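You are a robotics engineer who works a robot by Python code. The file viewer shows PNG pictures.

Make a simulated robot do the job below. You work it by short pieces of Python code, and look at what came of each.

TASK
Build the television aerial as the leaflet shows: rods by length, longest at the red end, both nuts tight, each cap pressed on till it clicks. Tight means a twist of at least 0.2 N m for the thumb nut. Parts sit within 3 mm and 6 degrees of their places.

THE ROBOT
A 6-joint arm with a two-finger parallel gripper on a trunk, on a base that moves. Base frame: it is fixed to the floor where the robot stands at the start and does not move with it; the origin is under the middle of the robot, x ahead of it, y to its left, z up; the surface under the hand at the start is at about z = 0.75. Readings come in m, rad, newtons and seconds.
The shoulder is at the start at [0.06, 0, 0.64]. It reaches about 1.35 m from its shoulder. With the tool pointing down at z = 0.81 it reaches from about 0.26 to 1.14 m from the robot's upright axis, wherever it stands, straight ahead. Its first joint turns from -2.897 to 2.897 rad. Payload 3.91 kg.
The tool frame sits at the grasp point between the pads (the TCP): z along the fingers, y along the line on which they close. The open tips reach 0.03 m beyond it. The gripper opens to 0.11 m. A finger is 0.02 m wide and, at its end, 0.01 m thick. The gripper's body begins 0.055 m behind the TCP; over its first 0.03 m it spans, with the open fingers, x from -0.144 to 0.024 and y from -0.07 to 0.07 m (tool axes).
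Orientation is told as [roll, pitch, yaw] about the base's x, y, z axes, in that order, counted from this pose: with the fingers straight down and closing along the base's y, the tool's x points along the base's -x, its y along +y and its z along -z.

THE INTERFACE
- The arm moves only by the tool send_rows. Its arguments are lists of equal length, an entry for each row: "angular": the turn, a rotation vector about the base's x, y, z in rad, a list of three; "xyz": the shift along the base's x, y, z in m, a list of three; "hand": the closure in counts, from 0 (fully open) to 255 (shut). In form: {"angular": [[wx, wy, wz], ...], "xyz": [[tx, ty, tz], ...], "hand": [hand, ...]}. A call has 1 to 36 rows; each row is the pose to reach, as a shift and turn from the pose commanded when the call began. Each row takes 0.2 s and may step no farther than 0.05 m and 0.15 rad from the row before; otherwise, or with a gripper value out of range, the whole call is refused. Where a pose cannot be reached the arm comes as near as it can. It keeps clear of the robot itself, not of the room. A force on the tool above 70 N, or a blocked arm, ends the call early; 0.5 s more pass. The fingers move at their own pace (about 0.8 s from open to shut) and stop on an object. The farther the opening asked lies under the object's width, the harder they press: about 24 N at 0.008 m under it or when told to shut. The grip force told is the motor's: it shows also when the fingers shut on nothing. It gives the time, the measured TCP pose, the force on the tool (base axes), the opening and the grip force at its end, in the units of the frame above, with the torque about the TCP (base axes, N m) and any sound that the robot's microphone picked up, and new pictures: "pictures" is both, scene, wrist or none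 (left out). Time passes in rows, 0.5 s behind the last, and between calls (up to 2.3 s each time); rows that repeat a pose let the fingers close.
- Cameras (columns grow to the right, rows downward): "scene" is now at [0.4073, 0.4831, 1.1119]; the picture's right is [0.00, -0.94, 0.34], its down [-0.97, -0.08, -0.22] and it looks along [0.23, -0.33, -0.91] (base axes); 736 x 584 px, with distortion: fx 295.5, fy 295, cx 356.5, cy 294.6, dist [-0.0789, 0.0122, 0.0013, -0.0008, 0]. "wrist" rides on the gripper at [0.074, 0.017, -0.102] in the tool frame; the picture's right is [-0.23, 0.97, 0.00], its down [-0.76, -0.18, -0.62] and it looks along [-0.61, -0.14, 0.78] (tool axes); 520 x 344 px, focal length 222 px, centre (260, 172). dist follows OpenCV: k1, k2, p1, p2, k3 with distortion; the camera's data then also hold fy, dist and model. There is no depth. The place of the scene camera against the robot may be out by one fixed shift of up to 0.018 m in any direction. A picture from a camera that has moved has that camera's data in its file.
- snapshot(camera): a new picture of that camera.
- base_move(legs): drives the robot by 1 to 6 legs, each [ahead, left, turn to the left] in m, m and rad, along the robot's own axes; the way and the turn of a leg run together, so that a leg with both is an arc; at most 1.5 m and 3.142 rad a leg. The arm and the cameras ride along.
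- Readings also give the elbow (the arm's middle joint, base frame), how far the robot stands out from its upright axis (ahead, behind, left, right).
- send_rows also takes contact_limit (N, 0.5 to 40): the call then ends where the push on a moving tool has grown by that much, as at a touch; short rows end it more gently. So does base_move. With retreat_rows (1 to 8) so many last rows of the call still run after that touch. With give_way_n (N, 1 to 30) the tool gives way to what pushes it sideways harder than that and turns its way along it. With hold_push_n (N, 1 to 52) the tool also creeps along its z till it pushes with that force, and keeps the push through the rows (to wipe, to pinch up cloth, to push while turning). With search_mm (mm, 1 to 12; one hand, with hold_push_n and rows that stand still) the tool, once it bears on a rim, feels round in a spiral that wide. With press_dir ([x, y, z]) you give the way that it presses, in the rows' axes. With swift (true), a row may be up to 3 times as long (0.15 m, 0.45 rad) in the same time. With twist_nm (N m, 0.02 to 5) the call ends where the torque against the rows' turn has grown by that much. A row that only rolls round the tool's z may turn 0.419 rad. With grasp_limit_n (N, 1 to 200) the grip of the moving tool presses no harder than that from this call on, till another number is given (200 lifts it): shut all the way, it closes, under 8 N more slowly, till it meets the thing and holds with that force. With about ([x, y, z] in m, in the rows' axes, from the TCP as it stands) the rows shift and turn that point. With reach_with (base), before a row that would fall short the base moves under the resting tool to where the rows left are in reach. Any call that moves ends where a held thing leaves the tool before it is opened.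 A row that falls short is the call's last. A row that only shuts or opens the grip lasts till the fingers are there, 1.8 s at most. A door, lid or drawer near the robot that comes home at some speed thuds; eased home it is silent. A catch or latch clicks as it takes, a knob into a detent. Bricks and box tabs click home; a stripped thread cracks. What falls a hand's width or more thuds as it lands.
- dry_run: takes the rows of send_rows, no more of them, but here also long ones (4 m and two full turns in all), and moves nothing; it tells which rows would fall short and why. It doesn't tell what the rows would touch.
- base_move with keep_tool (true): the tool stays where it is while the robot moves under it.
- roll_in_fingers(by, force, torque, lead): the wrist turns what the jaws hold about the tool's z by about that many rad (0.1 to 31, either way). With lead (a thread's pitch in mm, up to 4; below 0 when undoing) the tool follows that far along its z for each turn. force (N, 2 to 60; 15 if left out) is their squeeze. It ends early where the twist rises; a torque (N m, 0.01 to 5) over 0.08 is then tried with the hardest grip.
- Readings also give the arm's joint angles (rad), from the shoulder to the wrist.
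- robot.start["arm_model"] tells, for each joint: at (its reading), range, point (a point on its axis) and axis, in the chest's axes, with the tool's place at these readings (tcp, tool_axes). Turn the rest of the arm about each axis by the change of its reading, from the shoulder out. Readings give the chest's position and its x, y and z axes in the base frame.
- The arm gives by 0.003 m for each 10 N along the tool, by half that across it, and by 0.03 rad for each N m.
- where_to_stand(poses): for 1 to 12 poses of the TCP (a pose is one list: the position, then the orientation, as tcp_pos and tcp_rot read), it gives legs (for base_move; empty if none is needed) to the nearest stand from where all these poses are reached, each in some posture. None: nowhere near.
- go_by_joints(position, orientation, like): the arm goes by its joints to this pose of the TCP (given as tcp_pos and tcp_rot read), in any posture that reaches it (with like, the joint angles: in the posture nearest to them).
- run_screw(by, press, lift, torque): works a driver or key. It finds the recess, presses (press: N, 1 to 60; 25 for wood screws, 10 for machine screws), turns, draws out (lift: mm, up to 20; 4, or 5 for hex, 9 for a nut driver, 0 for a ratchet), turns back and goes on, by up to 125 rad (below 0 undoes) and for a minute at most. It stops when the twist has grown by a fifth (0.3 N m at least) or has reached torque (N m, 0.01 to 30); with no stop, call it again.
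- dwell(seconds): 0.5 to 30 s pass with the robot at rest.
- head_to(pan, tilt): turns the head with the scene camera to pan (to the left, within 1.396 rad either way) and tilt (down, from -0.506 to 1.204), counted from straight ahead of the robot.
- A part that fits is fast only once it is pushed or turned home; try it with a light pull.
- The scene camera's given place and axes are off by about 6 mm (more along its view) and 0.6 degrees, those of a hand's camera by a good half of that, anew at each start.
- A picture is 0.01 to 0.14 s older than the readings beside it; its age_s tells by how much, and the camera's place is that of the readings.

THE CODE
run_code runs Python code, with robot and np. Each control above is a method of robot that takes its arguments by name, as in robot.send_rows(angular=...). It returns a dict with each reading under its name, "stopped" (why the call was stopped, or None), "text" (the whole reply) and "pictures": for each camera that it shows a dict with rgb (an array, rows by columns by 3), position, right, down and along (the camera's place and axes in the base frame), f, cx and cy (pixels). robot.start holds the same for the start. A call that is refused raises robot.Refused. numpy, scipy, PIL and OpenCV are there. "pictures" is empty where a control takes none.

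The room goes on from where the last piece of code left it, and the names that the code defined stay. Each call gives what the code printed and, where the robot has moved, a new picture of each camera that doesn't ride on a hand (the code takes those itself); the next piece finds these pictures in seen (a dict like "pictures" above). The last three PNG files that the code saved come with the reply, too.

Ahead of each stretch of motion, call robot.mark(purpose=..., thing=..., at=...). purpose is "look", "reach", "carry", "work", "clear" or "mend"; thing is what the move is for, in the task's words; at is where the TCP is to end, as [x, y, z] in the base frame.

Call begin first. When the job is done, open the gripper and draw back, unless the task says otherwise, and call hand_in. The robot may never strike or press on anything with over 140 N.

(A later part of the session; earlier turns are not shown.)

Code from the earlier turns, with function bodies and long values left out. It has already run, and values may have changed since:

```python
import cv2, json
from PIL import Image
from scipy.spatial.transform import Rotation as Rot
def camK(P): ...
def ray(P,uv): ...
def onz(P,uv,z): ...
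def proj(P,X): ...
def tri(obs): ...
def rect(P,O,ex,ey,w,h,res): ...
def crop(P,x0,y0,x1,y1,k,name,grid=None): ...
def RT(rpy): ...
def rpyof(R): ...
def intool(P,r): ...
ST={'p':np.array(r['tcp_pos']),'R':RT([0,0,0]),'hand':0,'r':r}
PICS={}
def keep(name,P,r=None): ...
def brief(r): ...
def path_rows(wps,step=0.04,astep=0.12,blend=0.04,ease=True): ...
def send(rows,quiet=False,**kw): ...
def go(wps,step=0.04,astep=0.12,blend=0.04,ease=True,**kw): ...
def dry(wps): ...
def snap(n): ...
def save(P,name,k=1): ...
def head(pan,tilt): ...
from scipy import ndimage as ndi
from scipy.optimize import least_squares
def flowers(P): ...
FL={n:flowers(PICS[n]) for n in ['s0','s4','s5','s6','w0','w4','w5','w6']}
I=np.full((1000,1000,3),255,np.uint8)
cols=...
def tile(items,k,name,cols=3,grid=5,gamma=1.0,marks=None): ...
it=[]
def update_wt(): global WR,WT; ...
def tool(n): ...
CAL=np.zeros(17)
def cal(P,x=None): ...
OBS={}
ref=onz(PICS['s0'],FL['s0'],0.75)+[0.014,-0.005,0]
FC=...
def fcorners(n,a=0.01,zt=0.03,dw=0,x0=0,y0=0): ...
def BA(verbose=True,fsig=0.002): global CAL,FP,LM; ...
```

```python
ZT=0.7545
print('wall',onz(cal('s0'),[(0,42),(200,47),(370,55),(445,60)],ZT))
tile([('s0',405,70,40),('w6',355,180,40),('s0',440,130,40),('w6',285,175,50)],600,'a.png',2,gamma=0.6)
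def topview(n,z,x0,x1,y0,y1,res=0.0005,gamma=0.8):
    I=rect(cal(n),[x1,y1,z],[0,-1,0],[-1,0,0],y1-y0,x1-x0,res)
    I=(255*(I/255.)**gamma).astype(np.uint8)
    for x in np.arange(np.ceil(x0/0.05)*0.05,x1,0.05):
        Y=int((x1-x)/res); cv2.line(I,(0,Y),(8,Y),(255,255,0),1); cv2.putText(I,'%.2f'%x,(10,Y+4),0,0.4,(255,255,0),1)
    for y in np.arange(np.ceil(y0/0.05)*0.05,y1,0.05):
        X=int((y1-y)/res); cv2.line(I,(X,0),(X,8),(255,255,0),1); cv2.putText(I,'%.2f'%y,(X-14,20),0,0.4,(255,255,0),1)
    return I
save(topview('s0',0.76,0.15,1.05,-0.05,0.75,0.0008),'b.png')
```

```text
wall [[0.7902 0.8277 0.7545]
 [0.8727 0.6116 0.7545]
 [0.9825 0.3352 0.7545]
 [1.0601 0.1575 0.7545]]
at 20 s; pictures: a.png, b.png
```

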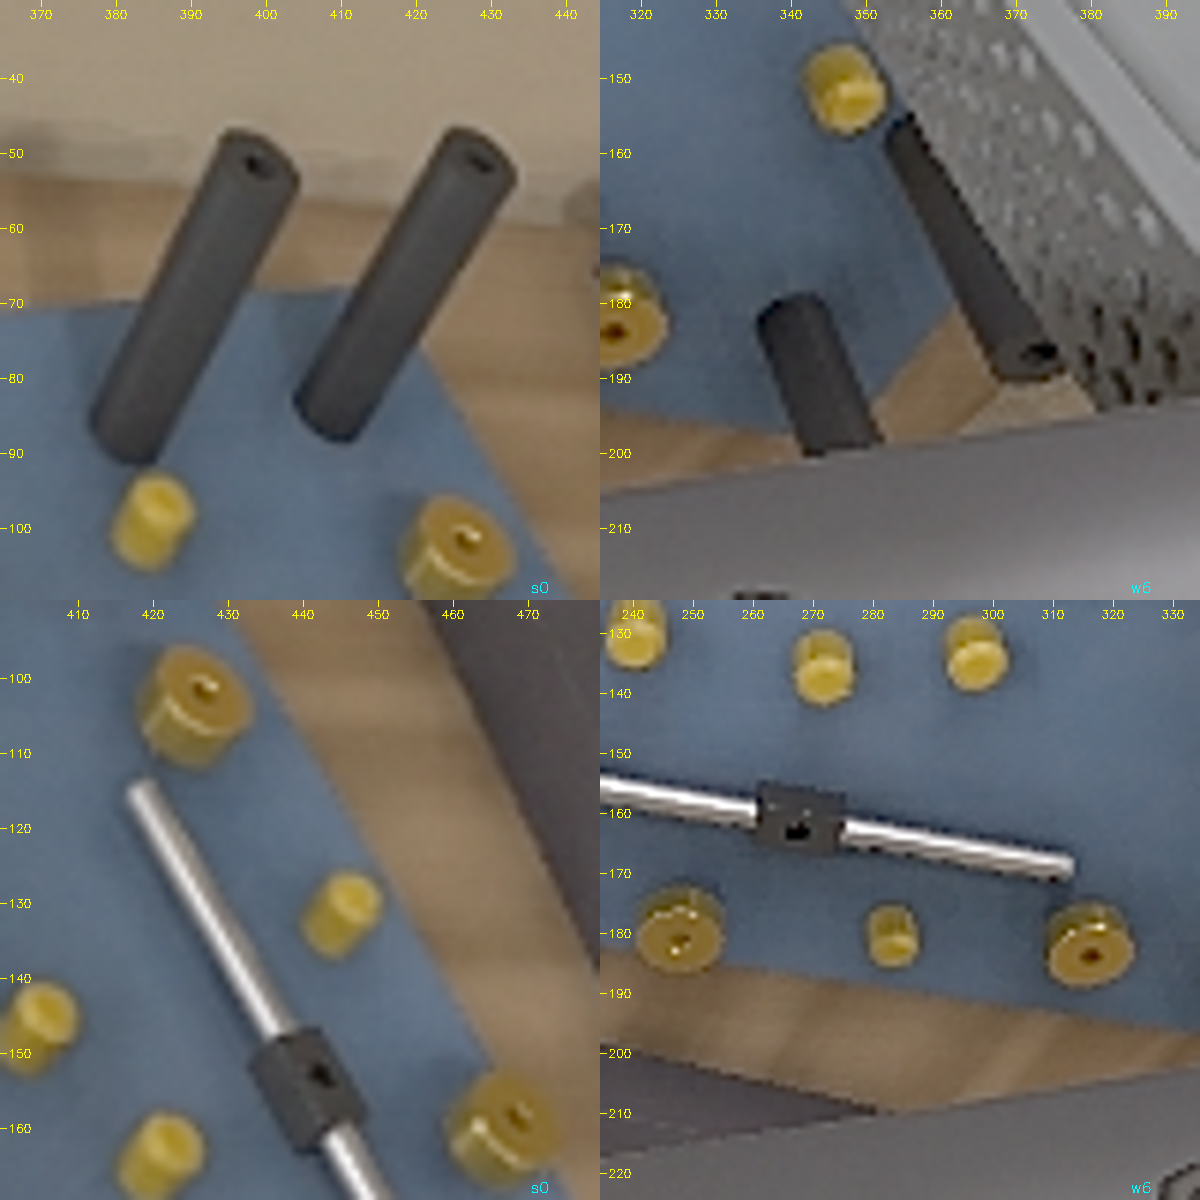

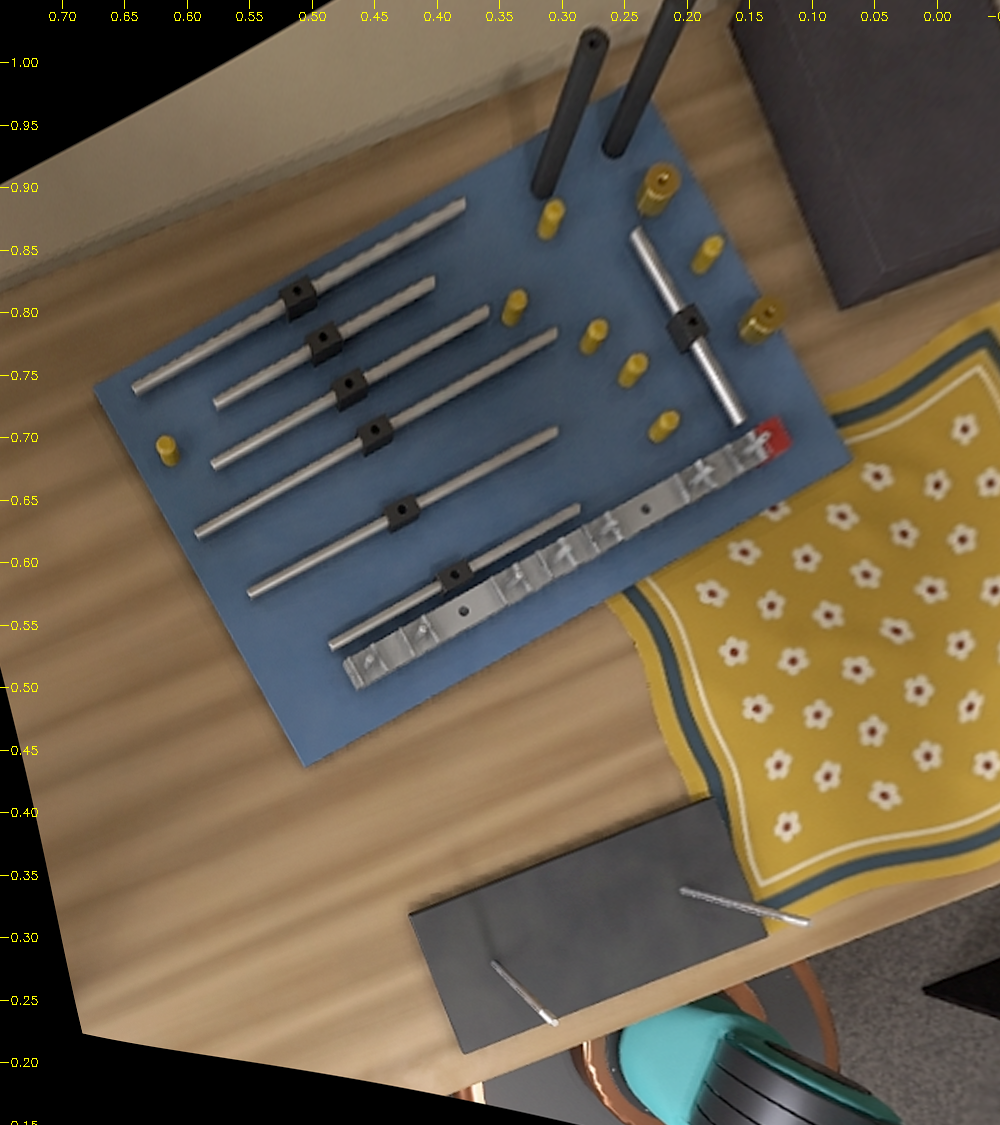

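```python
print(ST['r']['stands out'],tool('s6')[0],cal('s6')['position'],PICS['s6']['position'])
def T(*obs):
    X,e=tri([(cal(n),np.array(uv,float)) for n,uv in obs]); print(X,e); return X
A_top=T(('s0',(398.5,51.3)),('w6',(373,186.5)))
print(onz(cal('s0'),[(398.5,51.3),(428.5,51)],A_top[2]))
T(('s0',(426.7,101.5)),('w6',(316.3,183.7)))
T(('s0',(468.5,158.3)),('w6',(248,181.3)))
T(('s0',(442.3,152.8)),('w6',(267.5,162.8)),('s6',(398.5,40.5)))
tile([('s6',20,60,60),('w6',490,75,40),('s0',200,45,30),('s1',480,120,40)],600,'a.png',2,gamma=0.7)
```

```text
[0.753, 0.305, 0.407, 0.305] [0.6493 0.3195 0.9621] [0.7093 0.287  0.9961] [0.6975 0.2858 0.9844]
[0.8983 0.3185 0.8313] [array([0. , 0.2]), array([0.2, 0.1])]
[[0.8988 0.3185 0.8313]
 [0.931  0.26   0.8313]]
[0.8773 0.2365 0.7815] [array([0., 0.]), array([ 0., -0.])]
[0.7787 0.1556 0.7805] [array([-0., -0.]), array([-0.,  0.])]
[0.7779 0.2081 0.7745] [array([-0.1,  0.1]), array([0.1, 0.2]), array([0. , 0.3])]
at 20 s; pictures: a.png
```

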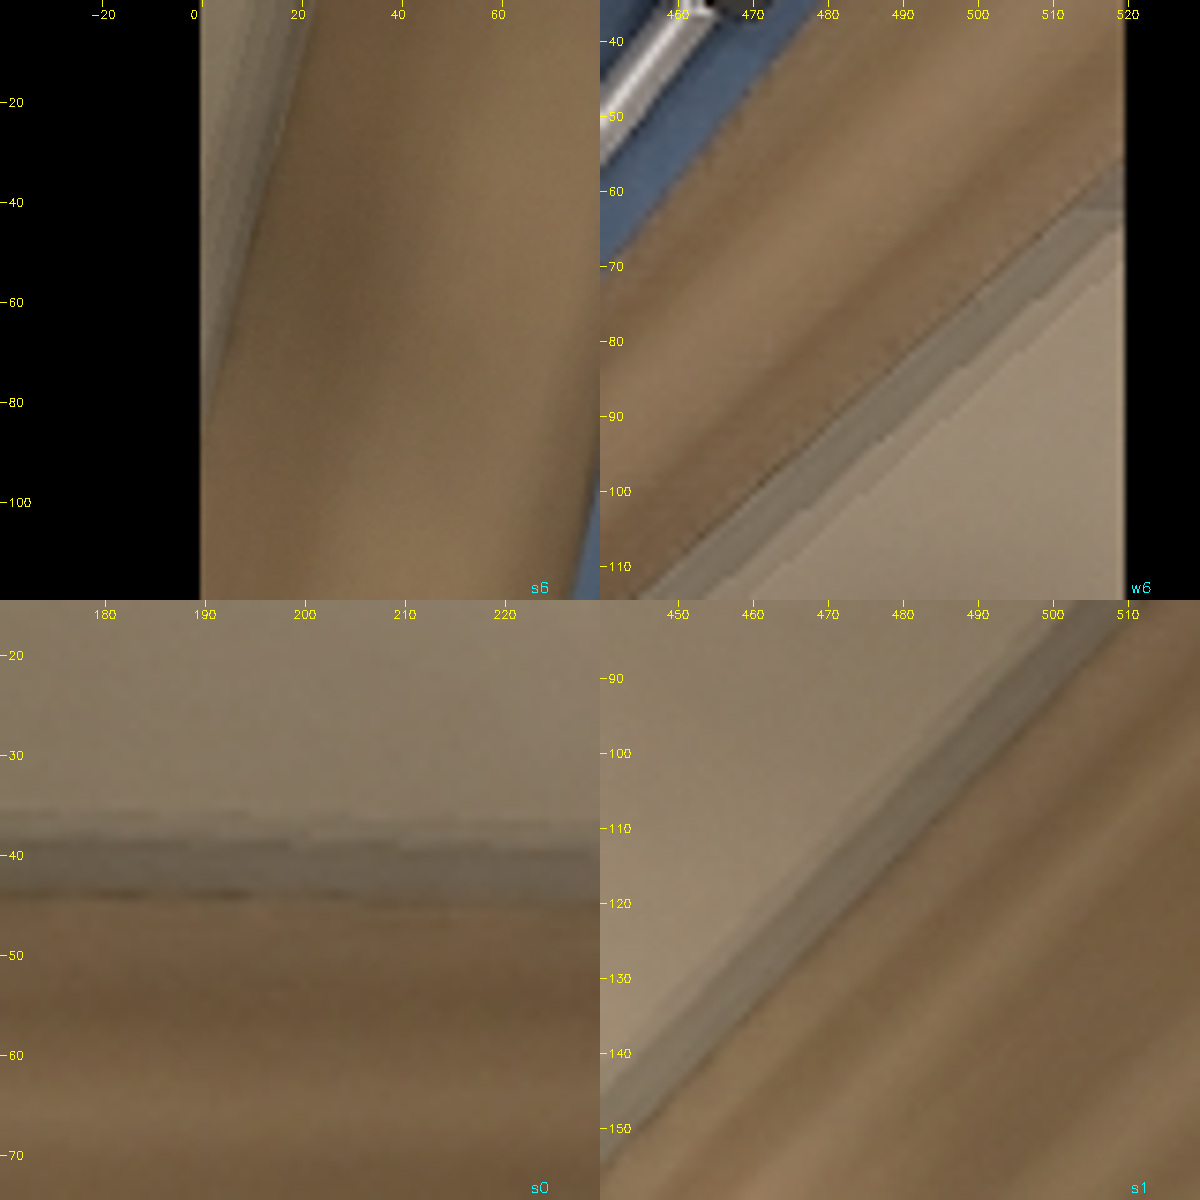

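```python
def fitline(obs):
    def res(q):
        n=np.array([np.cos(q[0]),np.sin(q[0])]); o=[]
        for nm,uv in obs:
            X=onz(cal(nm),[uv],q[2])[0]; o.append(X[:2]@n-q[1])
        return np.array(o)*1000
    so=least_squares(res,[0.37,1.04,0.75]); print(so.x,so.fun)
fitline([('s0',(180,43.7)),('s0',(225,44.8)),('s0',(385,55.5)),('s6',(22,0)),('s6',(1,81)),('w6',(450,109.7)),('w6',(518,57)),('s1',(445,148.5)),('s1',(505,85))])
fitline([('s0',(180,35.8)),('s0',(225,36.6)),('s6',(10,0)),('s6',(0,39)),('w6',(460,112.3)),('w6',(518,67.5)),('s1',(445,136)),('s1',(495,84))])
nW=np.array([np.cos(0.37),np.sin(0.37),0]); print(A_top@nW,np.array([0.931,0.26,0])@nW)
```

```text
[0.3527 1.0349 0.757 ] [ -2.6617  -1.2927   2.4828   4.0326   2.5984 -10.8442   1.137    0.4775   4.0702]
[0.3186 1.0572 0.7444] [-2.8554  2.4903  1.1658 -0.0098 -3.8085  2.1174 -0.9645  1.8646]
0.9527197085152946 0.9620167710701082
at 20 s; pictures: none, as the robot has not moved
```

```python
def H(w): return int(round(255*(1-w/0.11)))
def RY(y): return RT([0,0,y])
def snap(n):
    a=keep('s'+n,robot.snapshot(camera='scene')['pictures']['scene']); b=keep('w'+n,robot.snapshot(camera='wrist')['pictures']['wrist'])
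    p,T_=tool('w'+n); print('true tcp',p,rpyof(T_),' cmd-true mm',(ST['p']-p)*1000,'mrad',Rot.from_matrix(ST['R']@T_.T).as_rotvec()*1000)
    return a,b
def both(n,name='a.png',k=1.5,gamma=0.8):
    a=PICS['s'+n]['rgb'];b=PICS['w'+n]['rgb']
    a=np.array(Image.fromarray(a).resize((int(736*k),int(584*k)),Image.LANCZOS)); b=np.array(Image.fromarray(b).resize((a.shape[1],int(344*a.shape[1]/520)),Image.LANCZOS))
    Image.fromarray((255*(np.vstack([a,b])/255.)**gamma).astype(np.uint8)).save(name)
robot.mark(purpose='reach',thing='first spacer',at=[0.898,0.3185,0.837])
r=go([([0.88,0.313,0.905],RY(-1.2),H(0.045))])
print(r['stands out'])
snap('7');both('7')
```

```text
t 21.9 stop None p [0.8789, 0.3134, 0.9057] rot [-0.005, -0.003, -1.199] F [0.3, 0.2, -0.7] T [-0.02, 0.0, 0.02] w 0.045 g 0.2
   > joints allow a turn about the tool's z of: [1.396, -4.538]
[0.953, 0.304, 0.413, 0.305]
true tcp [0.879  0.3125 0.9065] [-0.0051 -0.0025 -1.1977]  cmd-true mm [ 0.9947  0.5165 -1.4908] mrad [ 4.1883 -3.8295 -2.3197]
at 22 s; pictures: scene, a.png
```

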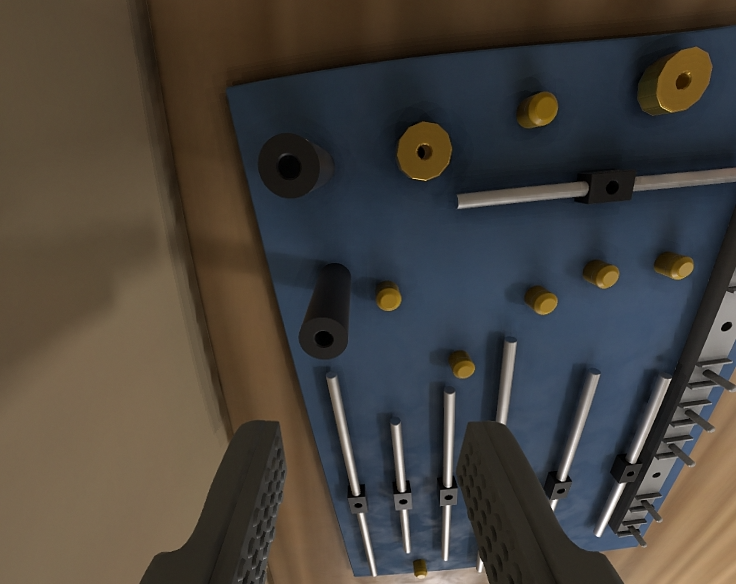

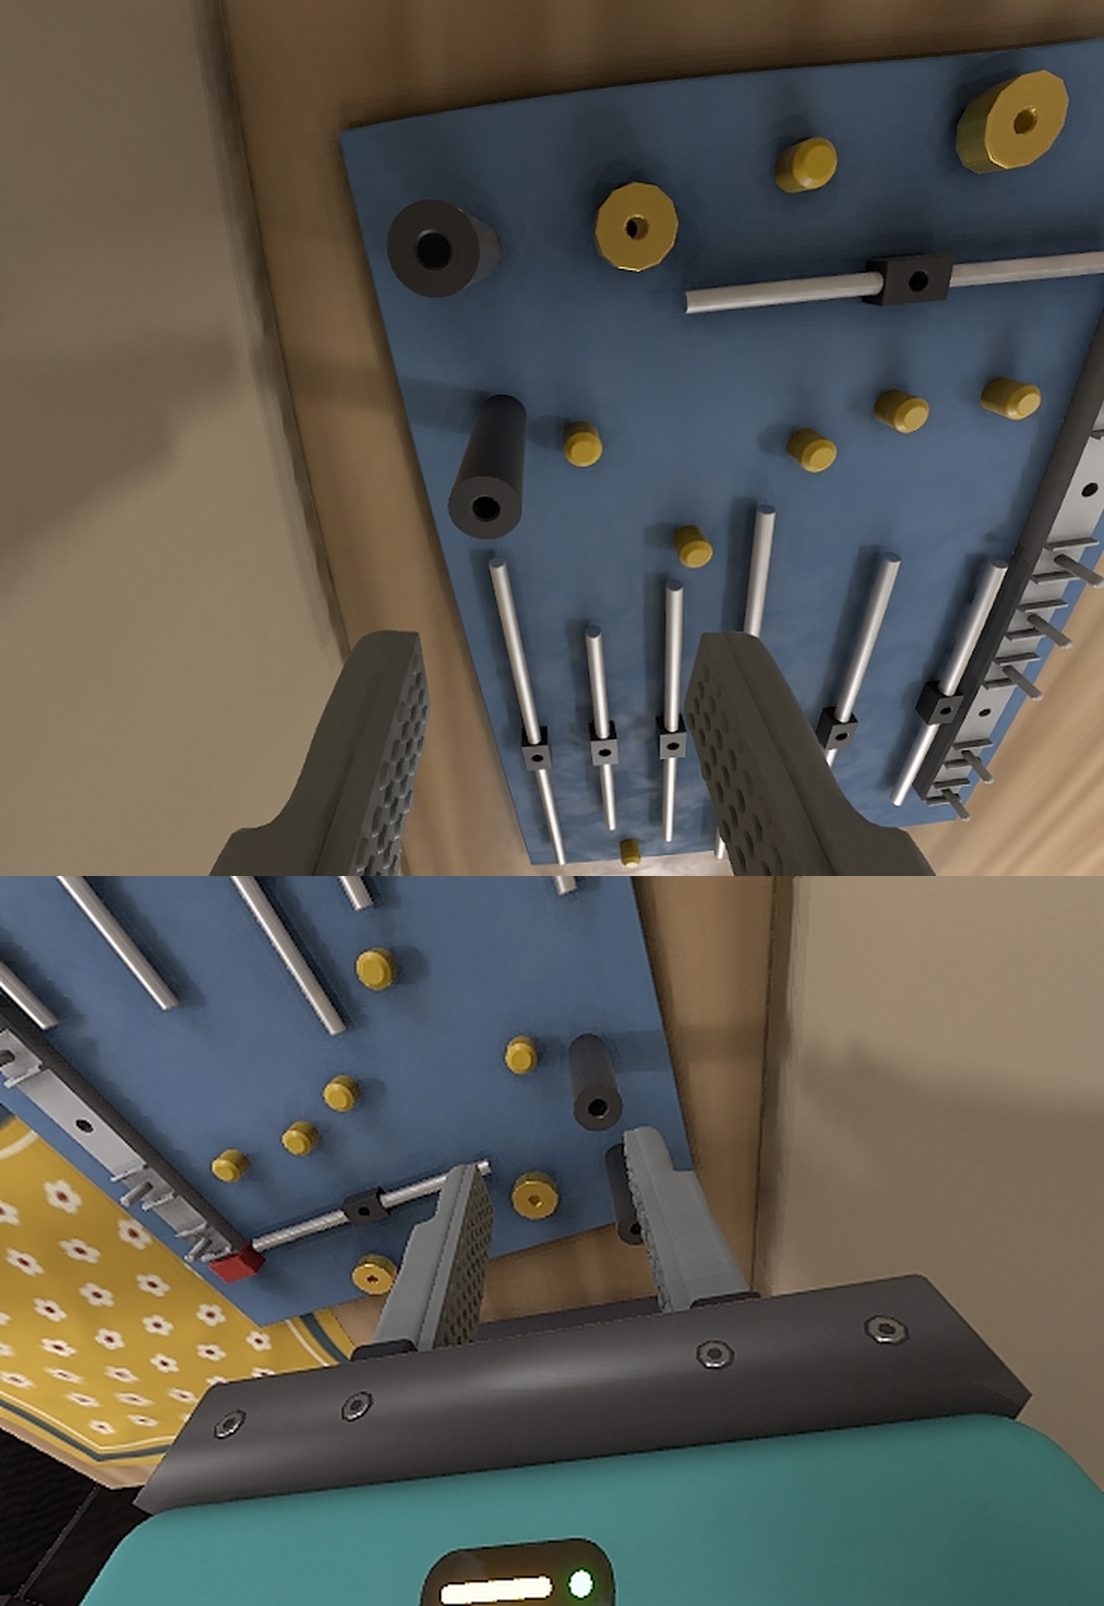

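```python
def hole(n,uv,r=6):
    P=PICS[n]; G=P['rgb'].astype(float).mean(2); x,y=int(round(uv[0])),int(round(uv[1]))
    if x-r<0 or y-r<0 or x+r>=G.shape[1] or y+r>=G.shape[0]: return None
    for it in range(2):
        pat=G[y-r:y+r+1,x-r:x+r+1]
        if pat.shape!=(2*r+1,2*r+1): return None
        yy,xx=np.mgrid[-r:r+1,-r:r+1]; rr=np.hypot(xx,yy)
        sm=ndi.gaussian_filter(pat,0.6); inner=np.where(rr<=max(2,r*0.5),sm,1e9); iy,ix=np.unravel_index(inner.argmin(),pat.shape)
        lo=sm[iy,ix]; hi=np.median(pat[(rr>r-1.5)&(rr<=r)]); th=lo+(hi-lo)*0.6
        lab,_=ndi.label(pat<th); m=lab==lab[iy,ix]; m=ndi.binary_fill_holes(m)
        wgt=np.clip((hi-pat)/(hi-th)/1.6,0,1)*ndi.binary_dilation(m); wgt[ndi.binary_erosion(m)]=1
        cy,cx=ndi.center_of_mass(wgt); c=np.array([x-r+cx,y-r+cy]); x,y=int(round(c[0])),int(round(c[1]))
    return c
init={'spA':[0.8983,0.3185,0.8313],'spB':[0.931,0.26,0.8313],'h7':[0.7779,0.2081,0.7745]}
for k,uv in zip(['h1','h2','h3','h4','h5','h6'],[(65,265),(110.5,286),(155.5,307),(201,328),(265.5,370),(336.5,389)]): init[k]=onz(cal('s6'),[uv],0.7745)[0]
init['bh1']=onz(cal('s6'),[(456.7,253.3)],0.771)[0]; init['bh2']=onz(cal('s6'),[(360.3,407.5)],0.771)[0]
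vis={'spA':['s0','s7','w7'],'spB':['s0','s7'],'h7':['s0','s6','w6','s7','w7'],'h1':['s0','s6','w6','s7'],'h2':['s0','s6','w6','s7'],'h3':['s0','s6','s7'],'h4':['s0','s6'],'h5':['s0','s5','s6','s7'],'h6':['s0','s5','s6','s7'],'bh1':['s0','w5','s6','w6','s7','w7'],'bh2':['s0','s5','w5','s6','s7']}
its=[]
for k,ns in vis.items():
    for n in ns:
        Q=cal(n); uv=proj(Q,init[k])[0]; dist=np.linalg.norm(Q['position']-init[k]); rad=int(np.ceil(Q['f']*0.0033/dist*1.5+1.5))
        c=hole(n,uv,rad)
        if c is None: print('none',k,n); continue
        OBS.setdefault(k,{})[n]=c; its.append((n,*c,max(2*rad,8),[[c],[uv]]))
tile(its,200,'a.png',7,gamma=0.55,grid=10)
```

```text
at 22 s; pictures: a.png
```

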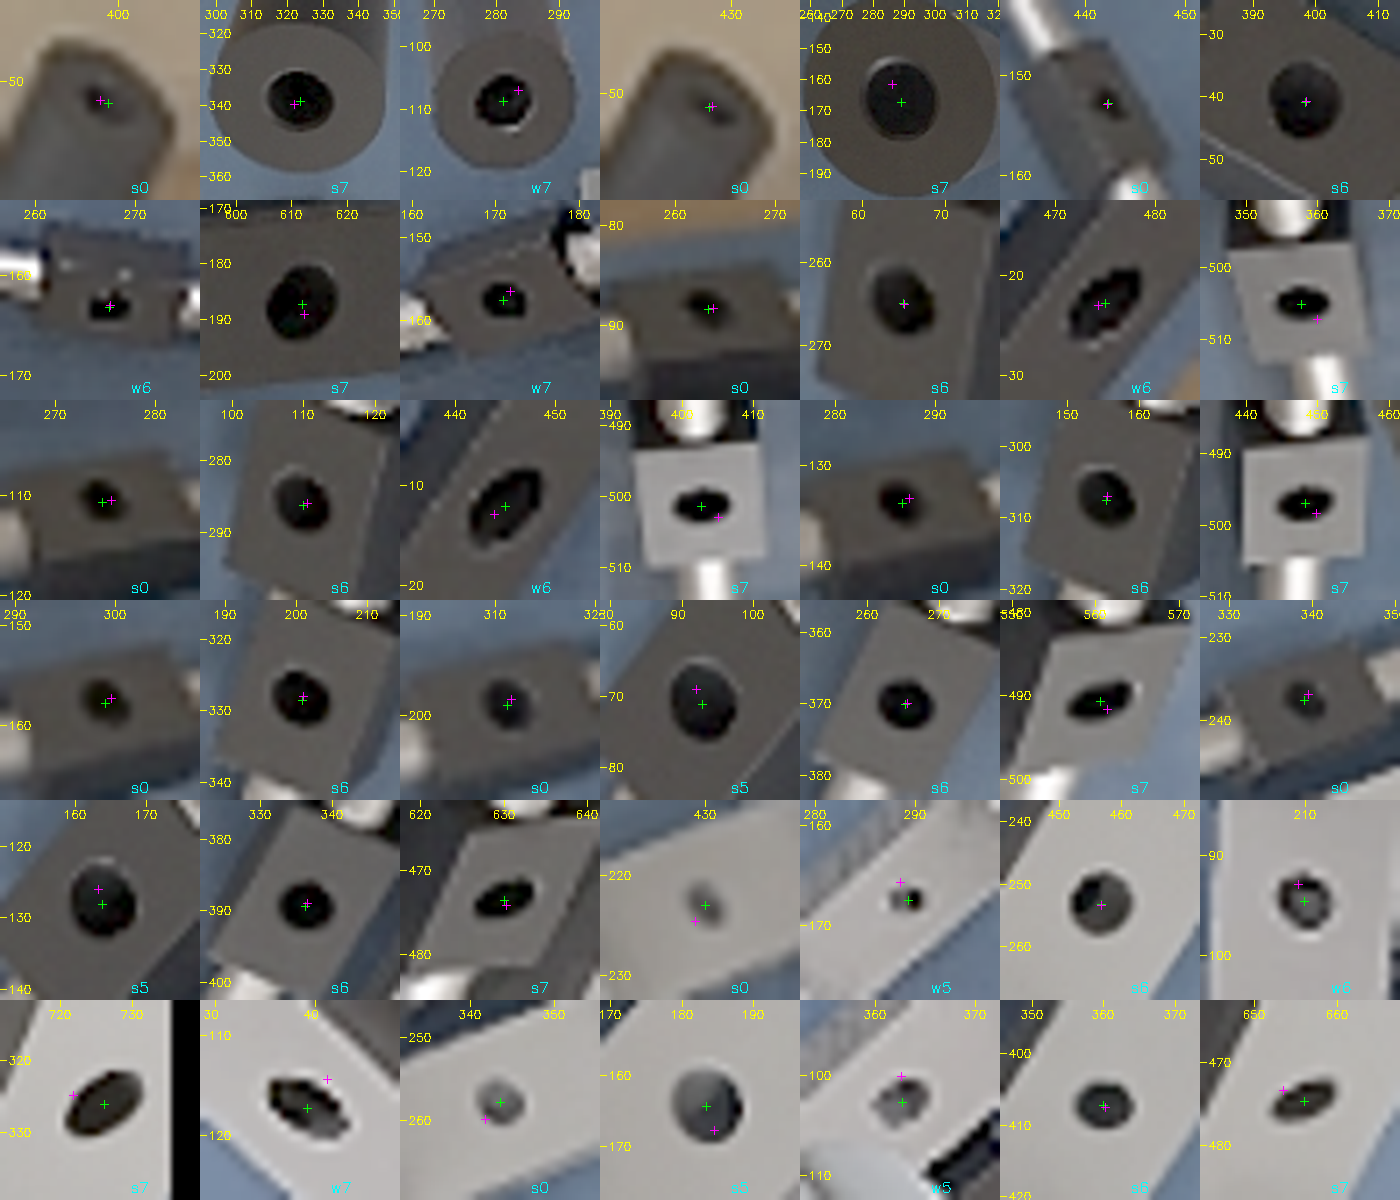

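```python
def addflowers(n):
    f=flowers(PICS[n]); k0=0
    ks=[k for k in LM if k[0]=='f']; X=np.array([LM[k] for k in ks]); Q=cal(n)
    Z=(X-Q['position'])@np.array(Q['along']); U=proj(Q,X); U[Z<0.4*np.linalg.norm(X-Q['position'],axis=1)]=1e5
    for uv in f:
        d=np.linalg.norm(U-uv,axis=1); i=d.argmin()
        if d[i]<4: OBS[ks[i]][n]=uv; k0+=1
    return k0
print(addflowers('w7'))
def BA(verbose=True,fsig=0.002,psig=0.0,rsig=0.0):
    global CAL,LM,FP
    names=[k for k,v in OBS.items() if len(v)>=2]
    X0=np.array([tri([(cal(n),np.array(uv)) for n,uv in OBS[k].items()])[0] for k in names])
    bypic={}
    for i,k in enumerate(names):
        for n,uv in OBS[k].items(): bypic.setdefault(n,[]).append((i,uv))
    bypic={n:(np.array([a for a,b in v]),np.array([b for a,b in v],float)) for n,v in bypic.items()}
    sig=np.r_[[0.012]*3,[0.008]*3,[0.012]*3,[0.004]*3,[0.007]*3,fsig,fsig]
    def res(z,parts=False):
        x=z[:17]; fp=z[17:22]; X=z[22:].reshape(-1,3); o={}
        for n,(ii,uv) in bypic.items(): o[n]=(proj(cal(n,x),X[ii])-uv).ravel()/0.2
        for n,uv in FC.items(): o['F'+n]=(proj(cal(n,x),fcorners(n,*fp))-uv).ravel()/0.7
        o['prior']=x/sig; o['fp']=(fp-[0.01,0.028,0,0,0])/[0.002,0.003,0.0005,0.0005,0.0005]
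        return o if parts else np.concatenate(list(o.values()))
    z0=np.r_[CAL,FP,X0.ravel()]
    sol=least_squares(res,z0,loss='soft_l1',x_scale=0.001,f_scale=2.0,max_nfev=30)
    CAL=sol.x[:17]; FP=sol.x[17:22]; LM=dict(zip(names,sol.x[22:].reshape(-1,3)))
    if verbose:
        C=np.linalg.inv(sol.jac.T@sol.jac); sd=np.sqrt(np.diag(C))
        print('cal',CAL*1000);print('sd ',sd[:17]*1000);print('fp',FP*1000,sd[17:22]*1000)
        print({n:round(float(np.sqrt(np.mean(v**2))*(0.7 if n[0]=='F' else 0.2)),2) for n,v in res(sol.x,True).items() if n not in('prior','fp')})
BA()
for k,v in LM.items():
    if k[0]!='f': print(k,v,[np.round(proj(cal(n),v)[0]-uv,1).tolist() for n,uv in OBS[k].items()])
print(np.median([v[2] for k,v in LM.items() if k[0]=='f']))
```

```text
15
cal [  4.5825   7.3876  -1.0762   2.9507  -3.2554 -14.4313  -6.8882  -1.8218  10.8929  -2.4674   0.6625  -5.76     1.1229  -8.2459   3.0541   0.5996  -0.8698]
sd  [0.1972 0.1991 0.9334 0.2024 0.2349 0.3006 0.3556 0.4179 0.3061 0.2995 0.753  0.727  0.7777 0.5955 0.4365 0.8467 1.3619]
fp [ 9.5941 25.1002  0.4411  1.895  -0.4585] [0.095  0.9228 0.1752 0.325  0.258 ]
{'s0': 0.12, 's6': 0.24, 'w7': 0.39, 'w5': 0.19, 'w6': 0.17, 's5': 0.18, 's4': 0.16, 'w0': 0.14, 'w4': 0.28, 's7': 0.17, 'Fs4': 1.1, 'Fs5': 0.66, 'Fs6': 2.11, 'Fw5': 0.51}
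spA [0.8948 0.3178 0.8316] [[-0.1, 0.1], [0.1, 0.0], [0.2, 0.1]]
spB [0.9265 0.2615 0.832 ] [[-0.1, -0.1], [0.0, -0.0]]
h7 [0.7756 0.2077 0.774 ] [[0.0, 0.3], [0.2, -0.2], [-0.2, 0.1], [0.0, 0.3], [0.4, -0.3]]
h1 [0.8008 0.5122 0.7725] [[-0.3, 0.1], [0.0, -0.8], [-0.2, -0.2], [0.1, 0.4]]
h2 [0.7651 0.4921 0.7726] [[-0.3, 0.1], [0.0, -0.7], [-0.1, -0.1], [0.1, 0.3]]
h3 [0.7292 0.4721 0.7727] [[-0.3, 0.1], [0.0, -0.5], [0.1, 0.2]]
h4 [0.6932 0.4518 0.7736] [[-0.0, -0.0], [0.0, 0.0]]
h5 [0.6319 0.4311 0.7731] [[-0.1, 0.1], [-0.1, -0.0], [0.1, -0.2], [0.1, 0.1]]
h6 [0.5815 0.3903 0.7735] [[0.0, 0.1], [-0.2, 0.0], [0.2, -0.2], [-0.0, 0.0]]
bh1 [0.6317 0.2438 0.7743] [[0.1, 0.0], [-0.0, 0.1], [0.2, -0.2], [-0.3, -0.0], [-0.0, 0.4], [0.3, -0.9]]
bh2 [0.5535 0.3833 0.7736] [[0.1, 0.0], [-0.2, -0.0], [0.2, -0.1], [0.2, -0.1], [-0.0, -0.1]]
0.7552151598306593
at 22 s; pictures: none, as the robot has not moved
```

```python
from scipy.sparse import lil_matrix
DP={}
def tool0(n):
    P=PICS['w'+n[1:]]; K,d,R,c=camK(P); T_=R.T@WR
    return c-T_@WT,T_
def tool(n,dp=None):
    p,T_=tool0(n); dp=DP.get(n[1:],np.zeros(6)) if dp is None else dp
    return p+dp[:3],Rot.from_rotvec(dp[3:]).as_matrix()@T_
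def cal(n,x=None,dp=None):
    x=CAL if x is None else x
    P=PICS[n]; K,d,R,c=camK(P); Q=dict(P)
    dp=DP.get(n[1:]) if dp is None else dp
    if dp is not None:
        p,_=tool0(n); D=Rot.from_rotvec(dp[3:]).as_matrix(); c=p+dp[:3]+D@(c-p); R=R@D.T
    if 'dist' in P: c=c+x[0:3]+R.T@x[3:6]; R=Rot.from_rotvec(x[6:9]).as_matrix()@R; k=1+x[15]; Q['fy']=P['fy']*k
    else: c=c+R.T@x[9:12]; R=Rot.from_rotvec(x[12:15]).as_matrix()@R; k=1+x[16]
    Q['f']=P['f']*k;Q['position']=c;Q['right'],Q['down'],Q['along']=R
    return Q
def fcorners(n,a=0.01,zt=0.03,dw=0,x0=0,y0=0,dp=None):
    p,T_=tool(n,dp); w=PICS[n]['w']/2+dw
    return p+np.array([[x0-a,y0+w,zt],[x0+a,y0+w,zt],[x0-a,y0-w,zt],[x0+a,y0-w,zt]])@T_.T
def BA(verbose=True,fsig=0.002,psig=0.0007,rsig=0.0015,zs=0.003):
    global CAL,LM,FP,DP
    names=[k for k,v in OBS.items() if len(v)>=2]
    X0=np.array([tri([(cal(n),np.array(uv)) for n,uv in OBS[k].items()])[0] for k in names])
    bypic={}
    for i,k in enumerate(names):
        for n,uv in OBS[k].items(): bypic.setdefault(n,[]).append((i,uv))
    bypic={n:(np.array([a for a,b in v]),np.array([b for a,b in v],float)) for n,v in bypic.items()}
    stops=sorted({n[1:] for n in bypic}); ns=len(stops); si={k:i for i,k in enumerate(stops)}
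    sig=np.r_[[0.012]*3,[0.008]*3,[0.012]*3,[0.004]*3,[0.007]*3,fsig,fsig]
    def res(z,parts=False):
        x=z[:17]; fp=z[17:22]; D=z[22:22+6*ns].reshape(-1,6); X=z[22+6*ns:].reshape(-1,3); o={}
        for n,(ii,uv) in bypic.items(): o[n]=(proj(cal(n,x,D[si[n[1:]]]),X[ii])-uv).ravel()/0.15
        for n,uv in FC.items(): o['F'+n]=(proj(cal(n,x,np.zeros(6)),fcorners(n,*fp,dp=np.zeros(6)))-uv).ravel()/0.5
        o['prior']=np.r_[x/sig,(D/np.r_[[psig]*3,[rsig]*3]).ravel()]; o['fp']=(fp-[0.01,0.028,0,0,0])/[0.002,zs,0.0005,0.0005,0.0005]
        return o if parts else np.concatenate(list(o.values()))
    z0=np.r_[CAL,FP,np.ravel([DP.get(k,np.zeros(6)) for k in stops]),X0.ravel()]
    o=res(z0,True); S=lil_matrix((sum(len(v) for v in o.values()),len(z0))); i0=0
    for n,v in o.items():
        if n in bypic:
            S[i0:i0+len(v),:17]=1; j=22+6*si[n[1:]]; S[i0:i0+len(v),j:j+6]=1
            for q,i in enumerate(bypic[n][0]): j=22+6*ns+3*i; S[i0+2*q:i0+2*q+2,j:j+3]=1
        elif n=='prior':
            for q in range(len(v)): S[i0+q,q if q<17 else q+5]=1
        else: S[i0:i0+len(v),:22]=1
        i0+=len(v)
    from scipy.optimize._numdiff import approx_derivative,group_columns
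    S=S.tocsc(); gr=group_columns(S); z=z0.copy()
    for it in range(8):
        f=res(z); J=approx_derivative(res,z,method='2-point',abs_step=1e-7,f0=f,sparsity=(S,gr)).toarray()
        wgt=1/np.sqrt(np.sqrt(1+(f/2)**2)); wgt[-(len(o['prior'])+5):]=1
        J=J*wgt[:,None]; dz=np.linalg.lstsq(J,-f*wgt,rcond=None)[0]; z+=dz
        if np.abs(dz).max()<2e-5: break
    CAL=z[:17]; FP=z[17:22]; DP=dict(zip(stops,z[22:22+6*ns].reshape(-1,6))); LM=dict(zip(names,z[22+6*ns:].reshape(-1,3)))
    if verbose:
        sd=np.sqrt(np.diag(np.linalg.inv(J.T@J)))
        print('cal',np.round(CAL*1000,1));print('sd ',np.round(sd[:17]*1000,1));print('fp',np.round(FP*1000,2),np.round(sd[17:22]*1000,2))
        print({n:round(float(np.sqrt(np.mean(v**2))*(0.5 if n[0]=='F' else 0.15)),2) for n,v in res(z,True).items() if n not in('prior','fp')})
        for k in stops:
            p,T_=tool0('w'+k); P=PICS['w'+k]
            print(k,np.round(DP[k]*1000,2),' reading-cam',np.round((P['tcp']-p)*1000,1),np.round(Rot.from_matrix(RT(P['rot'])@T_.T).as_rotvec()*1000,1))
BA()
for k,v in LM.items():
    if k[0]!='f': print(k,v)
tile([('s7',283,440,32,[proj(cal('s7'),fcorners('s7',*FP))]),('s7',463,440,32,[proj(cal('s7'),fcorners('s7',*FP))]),('w7',227,145,20,[proj(cal('w7'),fcorners('w7',*FP))]),('w7',295,130,20,[proj(cal('w7'),fcorners('w7',*FP))])],640,'a.png',2,gamma=0.7)
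```

```text
cal [  5.    7.2   1.8   2.7  -6.5 -13.7  -0.4   0.6   8.6  -1.1   2.6  -6.5  -0.8  -6.2   0.8   2.9   2.8]
sd  [0.1 0.2 1.  0.5 0.4 0.5 1.2 0.8 0.5 0.5 0.7 0.7 1.3 0.7 0.8 1.  1.2]
fp [ 9.8  24.9   1.25 -0.09 -0.06] [0.06 0.83 0.15 0.42 0.45]
{'s0': 0.07, 's6': 0.09, 'w7': 0.23, 'w5': 0.1, 'w6': 0.1, 's5': 0.06, 's4': 0.04, 'w0': 0.06, 'w4': 0.07, 's7': 0.16, 'Fs4': 0.74, 'Fs5': 0.47, 'Fs6': 1.69, 'Fw5': 0.54}
0 [-0.4  -0.04  0.17 -0.23 -1.11  0.64]  reading-cam [ 0.4 -1.3 -0.7] [ 1.7 -0.4  0.4]
4 [ 0.5  -0.2   0.25 -1.26 -0.97 -0.62]  reading-cam [0.5 1.4 0.7] [-1.3  1.  -0.4]
5 [-0.1   0.21  0.59  0.57  0.81 -0.53]  reading-cam [-1.   0.7  1. ] [-2.3  0.3  0.4]
6 [ 0.03 -0.2  -0.32 -0.65  0.29 -0.73]  reading-cam [-0.9 -0.4  0.5] [ 1.5 -1.1 -0.4]
7 [-0.02  0.23 -0.69  1.2  -0.85  0.35]  reading-cam [-0.1  0.9 -0.8] [-0.4 -0.3 -1.3]
spA [0.8964 0.3167 0.8312]
spB [0.9283 0.2599 0.831 ]
h7 [0.7771 0.2068 0.7736]
h1 [0.8029 0.5112 0.7736]
h2 [0.7672 0.4914 0.7737]
h3 [0.7313 0.4714 0.7738]
h4 [0.6954 0.4515 0.774 ]
h5 [0.6339 0.4309 0.7741]
h6 [0.5835 0.3903 0.7743]
bh1 [0.6333 0.2434 0.7741]
bh2 [0.5554 0.3835 0.7745]
at 22 s; pictures: a.png
```

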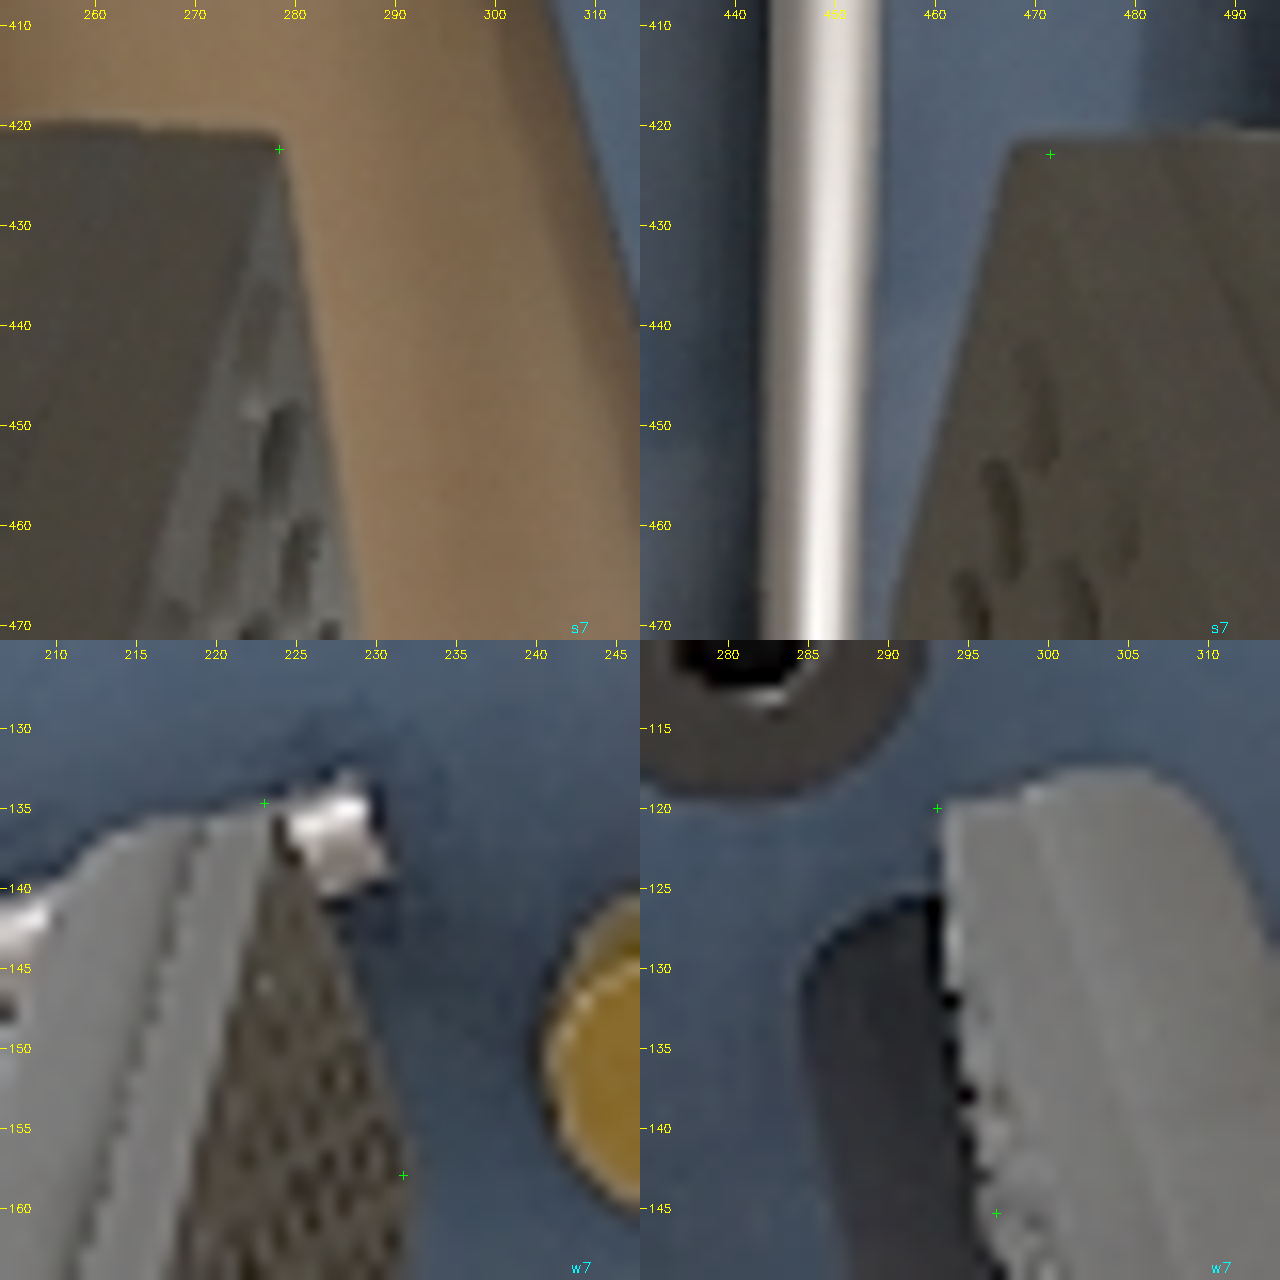

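```python
nan=(np.nan,np.nan)
FC['s7']=[(278.7,420.7),nan,(467.3,421.2),nan]; FC['w7']=[nan,(293.3,119.6),nan,(223.4,135.0)]
NC=23
CAL=np.r_[CAL[:17],np.zeros(NC-17)]
def cal(n,x=None,dp=None):
    x=CAL if x is None else x
    P=PICS[n]; K,d,R,c=camK(P); Q=dict(P)
    dp=DP.get(n[1:]) if dp is None else dp
    if dp is not None:
        p,_=tool0(n); D=Rot.from_rotvec(dp[3:]).as_matrix(); c=p+dp[:3]+D@(c-p); R=R@D.T
    if 'dist' in P:
        c=c+x[0:3]+R.T@x[3:6]; R=Rot.from_rotvec(x[6:9]).as_matrix()@R; k=1+x[15]; Q['fy']=P['fy']*k; Q['cx']=P['cx']+x[17]*300;Q['cy']=P['cy']+x[18]*300; Q['dist']=P['dist']+[x[19],0,0,0,0]
    else: c=c+R.T@x[9:12]; R=Rot.from_rotvec(x[12:15]).as_matrix()@R; k=1+x[16]; Q['cx']=P['cx']+x[20]*222;Q['cy']=P['cy']+x[21]*222; Q['dist']=np.array([x[22],0,0,0,0])
    Q['f']=P['f']*k;Q['position']=c;Q['right'],Q['down'],Q['along']=R
    return Q
def BA(verbose=True,fsig=0.004,psig=0.0007,rsig=0.0015,zs=0.003,csig=0.005):
    global CAL,LM,FP,DP,RES
    names=[k for k,v in OBS.items() if len(v)>=2]
    X0=np.array([tri([(cal(n),np.array(uv)) for n,uv in OBS[k].items()])[0] for k in names])
    bypic={}
    for i,k in enumerate(names):
        for n,uv in OBS[k].items(): bypic.setdefault(n,[]).append((i,uv))
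    bypic={n:(np.array([a for a,b in v]),np.array([b for a,b in v],float)) for n,v in bypic.items()}
    stops=sorted({n[1:] for n in bypic}); ns=len(stops); si={k:i for i,k in enumerate(stops)}
    sig=np.r_[[0.012]*3,[0.008]*3,[0.012]*3,[0.004]*3,[0.007]*3,fsig,fsig,[csig]*6]; M=NC+5
    def res(z,parts=False):
        x=z[:NC]; fp=z[NC:M]; D=z[M:M+6*ns].reshape(-1,6); X=z[M+6*ns:].reshape(-1,3); o={}
        for n,(ii,uv) in bypic.items(): o[n]=(proj(cal(n,x,D[si[n[1:]]]),X[ii])-uv).ravel()/0.15
        for n,uv in FC.items(): o['F'+n]=np.nan_to_num((proj(cal(n,x,np.zeros(6)),fcorners(n,*fp,dp=np.zeros(6)))-uv).ravel()/0.5)
        o['prior']=np.r_[x/sig,(D/np.r_[[psig]*3,[rsig]*3]).ravel()]; o['fp']=(fp-[0.01,0.028,0,0,0])/[0.002,zs,0.001,0.0005,0.0005]
        return o if parts else np.concatenate(list(o.values()))
    z0=np.r_[CAL,FP,np.ravel([DP.get(k,np.zeros(6)) for k in stops]),X0.ravel()]
    o=res(z0,True); S=lil_matrix((sum(len(v) for v in o.values()),len(z0))); i0=0
    for n,v in o.items():
        if n in bypic:
            S[i0:i0+len(v),:NC]=1; j=M+6*si[n[1:]]; S[i0:i0+len(v),j:j+6]=1
            for q,i in enumerate(bypic[n][0]): j=M+6*ns+3*i; S[i0+2*q:i0+2*q+2,j:j+3]=1
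        elif n=='prior':
            for q in range(len(v)): S[i0+q,q if q<NC else q+5]=1
        else: S[i0:i0+len(v),:M]=1
        i0+=len(v)
    from scipy.optimize._numdiff import approx_derivative,group_columns
    S=S.tocsc(); gr=group_columns(S); z=z0.copy()
    for it in range(10):
        f=res(z); J=approx_derivative(res,z,method='2-point',abs_step=1e-7,f0=f,sparsity=(S,gr)).toarray()
        wgt=1/np.sqrt(np.sqrt(1+(f/2)**2)); wgt[-(len(o['prior'])+5):]=1
        J=J*wgt[:,None]; dz=np.linalg.lstsq(J,-f*wgt,rcond=None)[0]; z+=dz
        if np.abs(dz).max()<2e-5: break
    CAL=z[:NC]; FP=z[NC:M]; DP=dict(zip(stops,z[M:M+6*ns].reshape(-1,6))); LM=dict(zip(names,z[M+6*ns:].reshape(-1,3))); RES=res(z,True)
    if verbose:
        sd=np.sqrt(np.diag(np.linalg.inv(J.T@J)))
        print('cal',np.round(CAL*1000,1));print('sd ',np.round(sd[:NC]*1000,1));print('fp',np.round(FP*1000,2),np.round(sd[NC:M]*1000,2))
        print({n:round(float(np.sqrt(np.mean(v**2))*(0.5 if n[0]=='F' else 0.15)),2) for n,v in RES.items() if n not in('prior','fp')})
        for k in stops[-8:]: print(k,np.round(DP[k]*1000,2))
BA()
for k in RES:
    if k[0]=='F': print(k,np.round(RES[k]*0.5,1))
for k,v in LM.items():
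    if k[0]!='f': print(k,v,[np.round(proj(cal(n),v)[0]-uv,1).tolist() for n,uv in OBS[k].items()])
```

```text
cal [  5.1   7.6   0.6   3.2  -5.8 -14.3  -0.1   1.1   9.   -1.4   1.9  -3.9  -8.9  -5.4   1.1   2.7  -1.4  -1.5   2.8  -0.7  -1.7 -10.1   0.6]
sd  [0.1 0.2 1.  0.5 0.5 0.7 1.4 1.  0.6 0.5 0.8 1.  2.1 0.8 0.8 1.2 1.7 1.2 1.3 0.3 0.8 1.9 0.7]
fp [ 9.8  24.95  0.88 -0.12 -0.14] [0.06 0.98 0.12 0.42 0.45]
{'s0': 0.05, 's6': 0.07, 'w7': 0.16, 'w5': 0.08, 'w6': 0.1, 's5': 0.06, 's4': 0.04, 'w0': 0.06, 'w4': 0.07, 's7': 0.1, 'Fs4': 0.77, 'Fs5': 0.47, 'Fs6': 1.79, 'Fw5': 0.67, 'Fs7': 1.04, 'Fw7': 0.24}
0 [-0.35 -0.4  -0.09  0.33 -0.94  0.47]
4 [ 0.22 -0.09  0.32 -1.07 -0.74 -0.37]
5 [ 0.25  0.27  0.58  0.48  1.89 -0.24]
6 [ 0.13 -0.07 -0.39 -0.58  0.15 -0.45]
7 [-0.25  0.3  -0.42  0.4  -1.62 -0.75]
Fs4 [ 0.9 -0.1  1.6 -0.9 -0.5  0.1 -0.2 -0.5]
Fs5 [0.5 0.1 0.3 0.9 0.5 0.3 0.3 0.5]
Fs6 [-2.8 -1.2 -2.7 -0.2 -1.8 -0.9 -2.3  0.2]
Fw5 [ 0.4  1.   0.3  0.6 -1.1  0.4 -0.8  0.3]
Fs7 [-0.2  0.6  0.   0.   2.8  0.7  0.   0. ]
Fw7 [ 0.   0.  -0.2  0.7  0.   0.  -0.  -0.2]
spA [0.8958 0.3168 0.8316] [[0.0, 0.0], [0.1, 0.0], [0.2, -0.0]]
spB [0.9274 0.2603 0.8314] [[0.0, 0.0], [-0.0, 0.0]]
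h7 [0.7768 0.2073 0.774 ] [[0.1, 0.1], [-0.3, 0.0], [-0.1, -0.2], [0.3, -0.1], [0.4, -0.2]]
h1 [0.8026 0.5109 0.7735] [[-0.0, -0.1], [-0.0, -0.1], [0.0, -0.1], [0.1, -0.1]]
h2 [0.7669 0.4911 0.7736] [[-0.1, -0.0], [-0.0, -0.0], [-0.0, 0.0], [0.0, -0.0]]
h3 [0.7311 0.4711 0.7737] [[-0.0, 0.0], [-0.0, -0.0], [0.1, -0.0]]
h4 [0.6953 0.4512 0.7739] [[0.0, 0.0], [-0.0, -0.0]]
h5 [0.6339 0.4306 0.7739] [[-0.0, 0.1], [0.0, -0.1], [0.0, 0.0], [-0.0, 0.0]]
h6 [0.5835 0.39   0.7741] [[0.1, 0.1], [0.1, -0.0], [-0.1, -0.0], [-0.0, 0.1]]
bh1 [0.6333 0.2435 0.7743] [[0.1, -0.0], [-0.2, -0.1], [-0.2, -0.1], [-0.2, -0.1], [0.3, 0.1], [0.4, -0.5]]
bh2 [0.5554 0.3832 0.7743] [[0.0, -0.0], [0.1, 0.0], [-0.1, -0.0], [-0.1, 0.0], [-0.0, 0.1]]
at 22 s; pictures: none, as the robot has not moved
```

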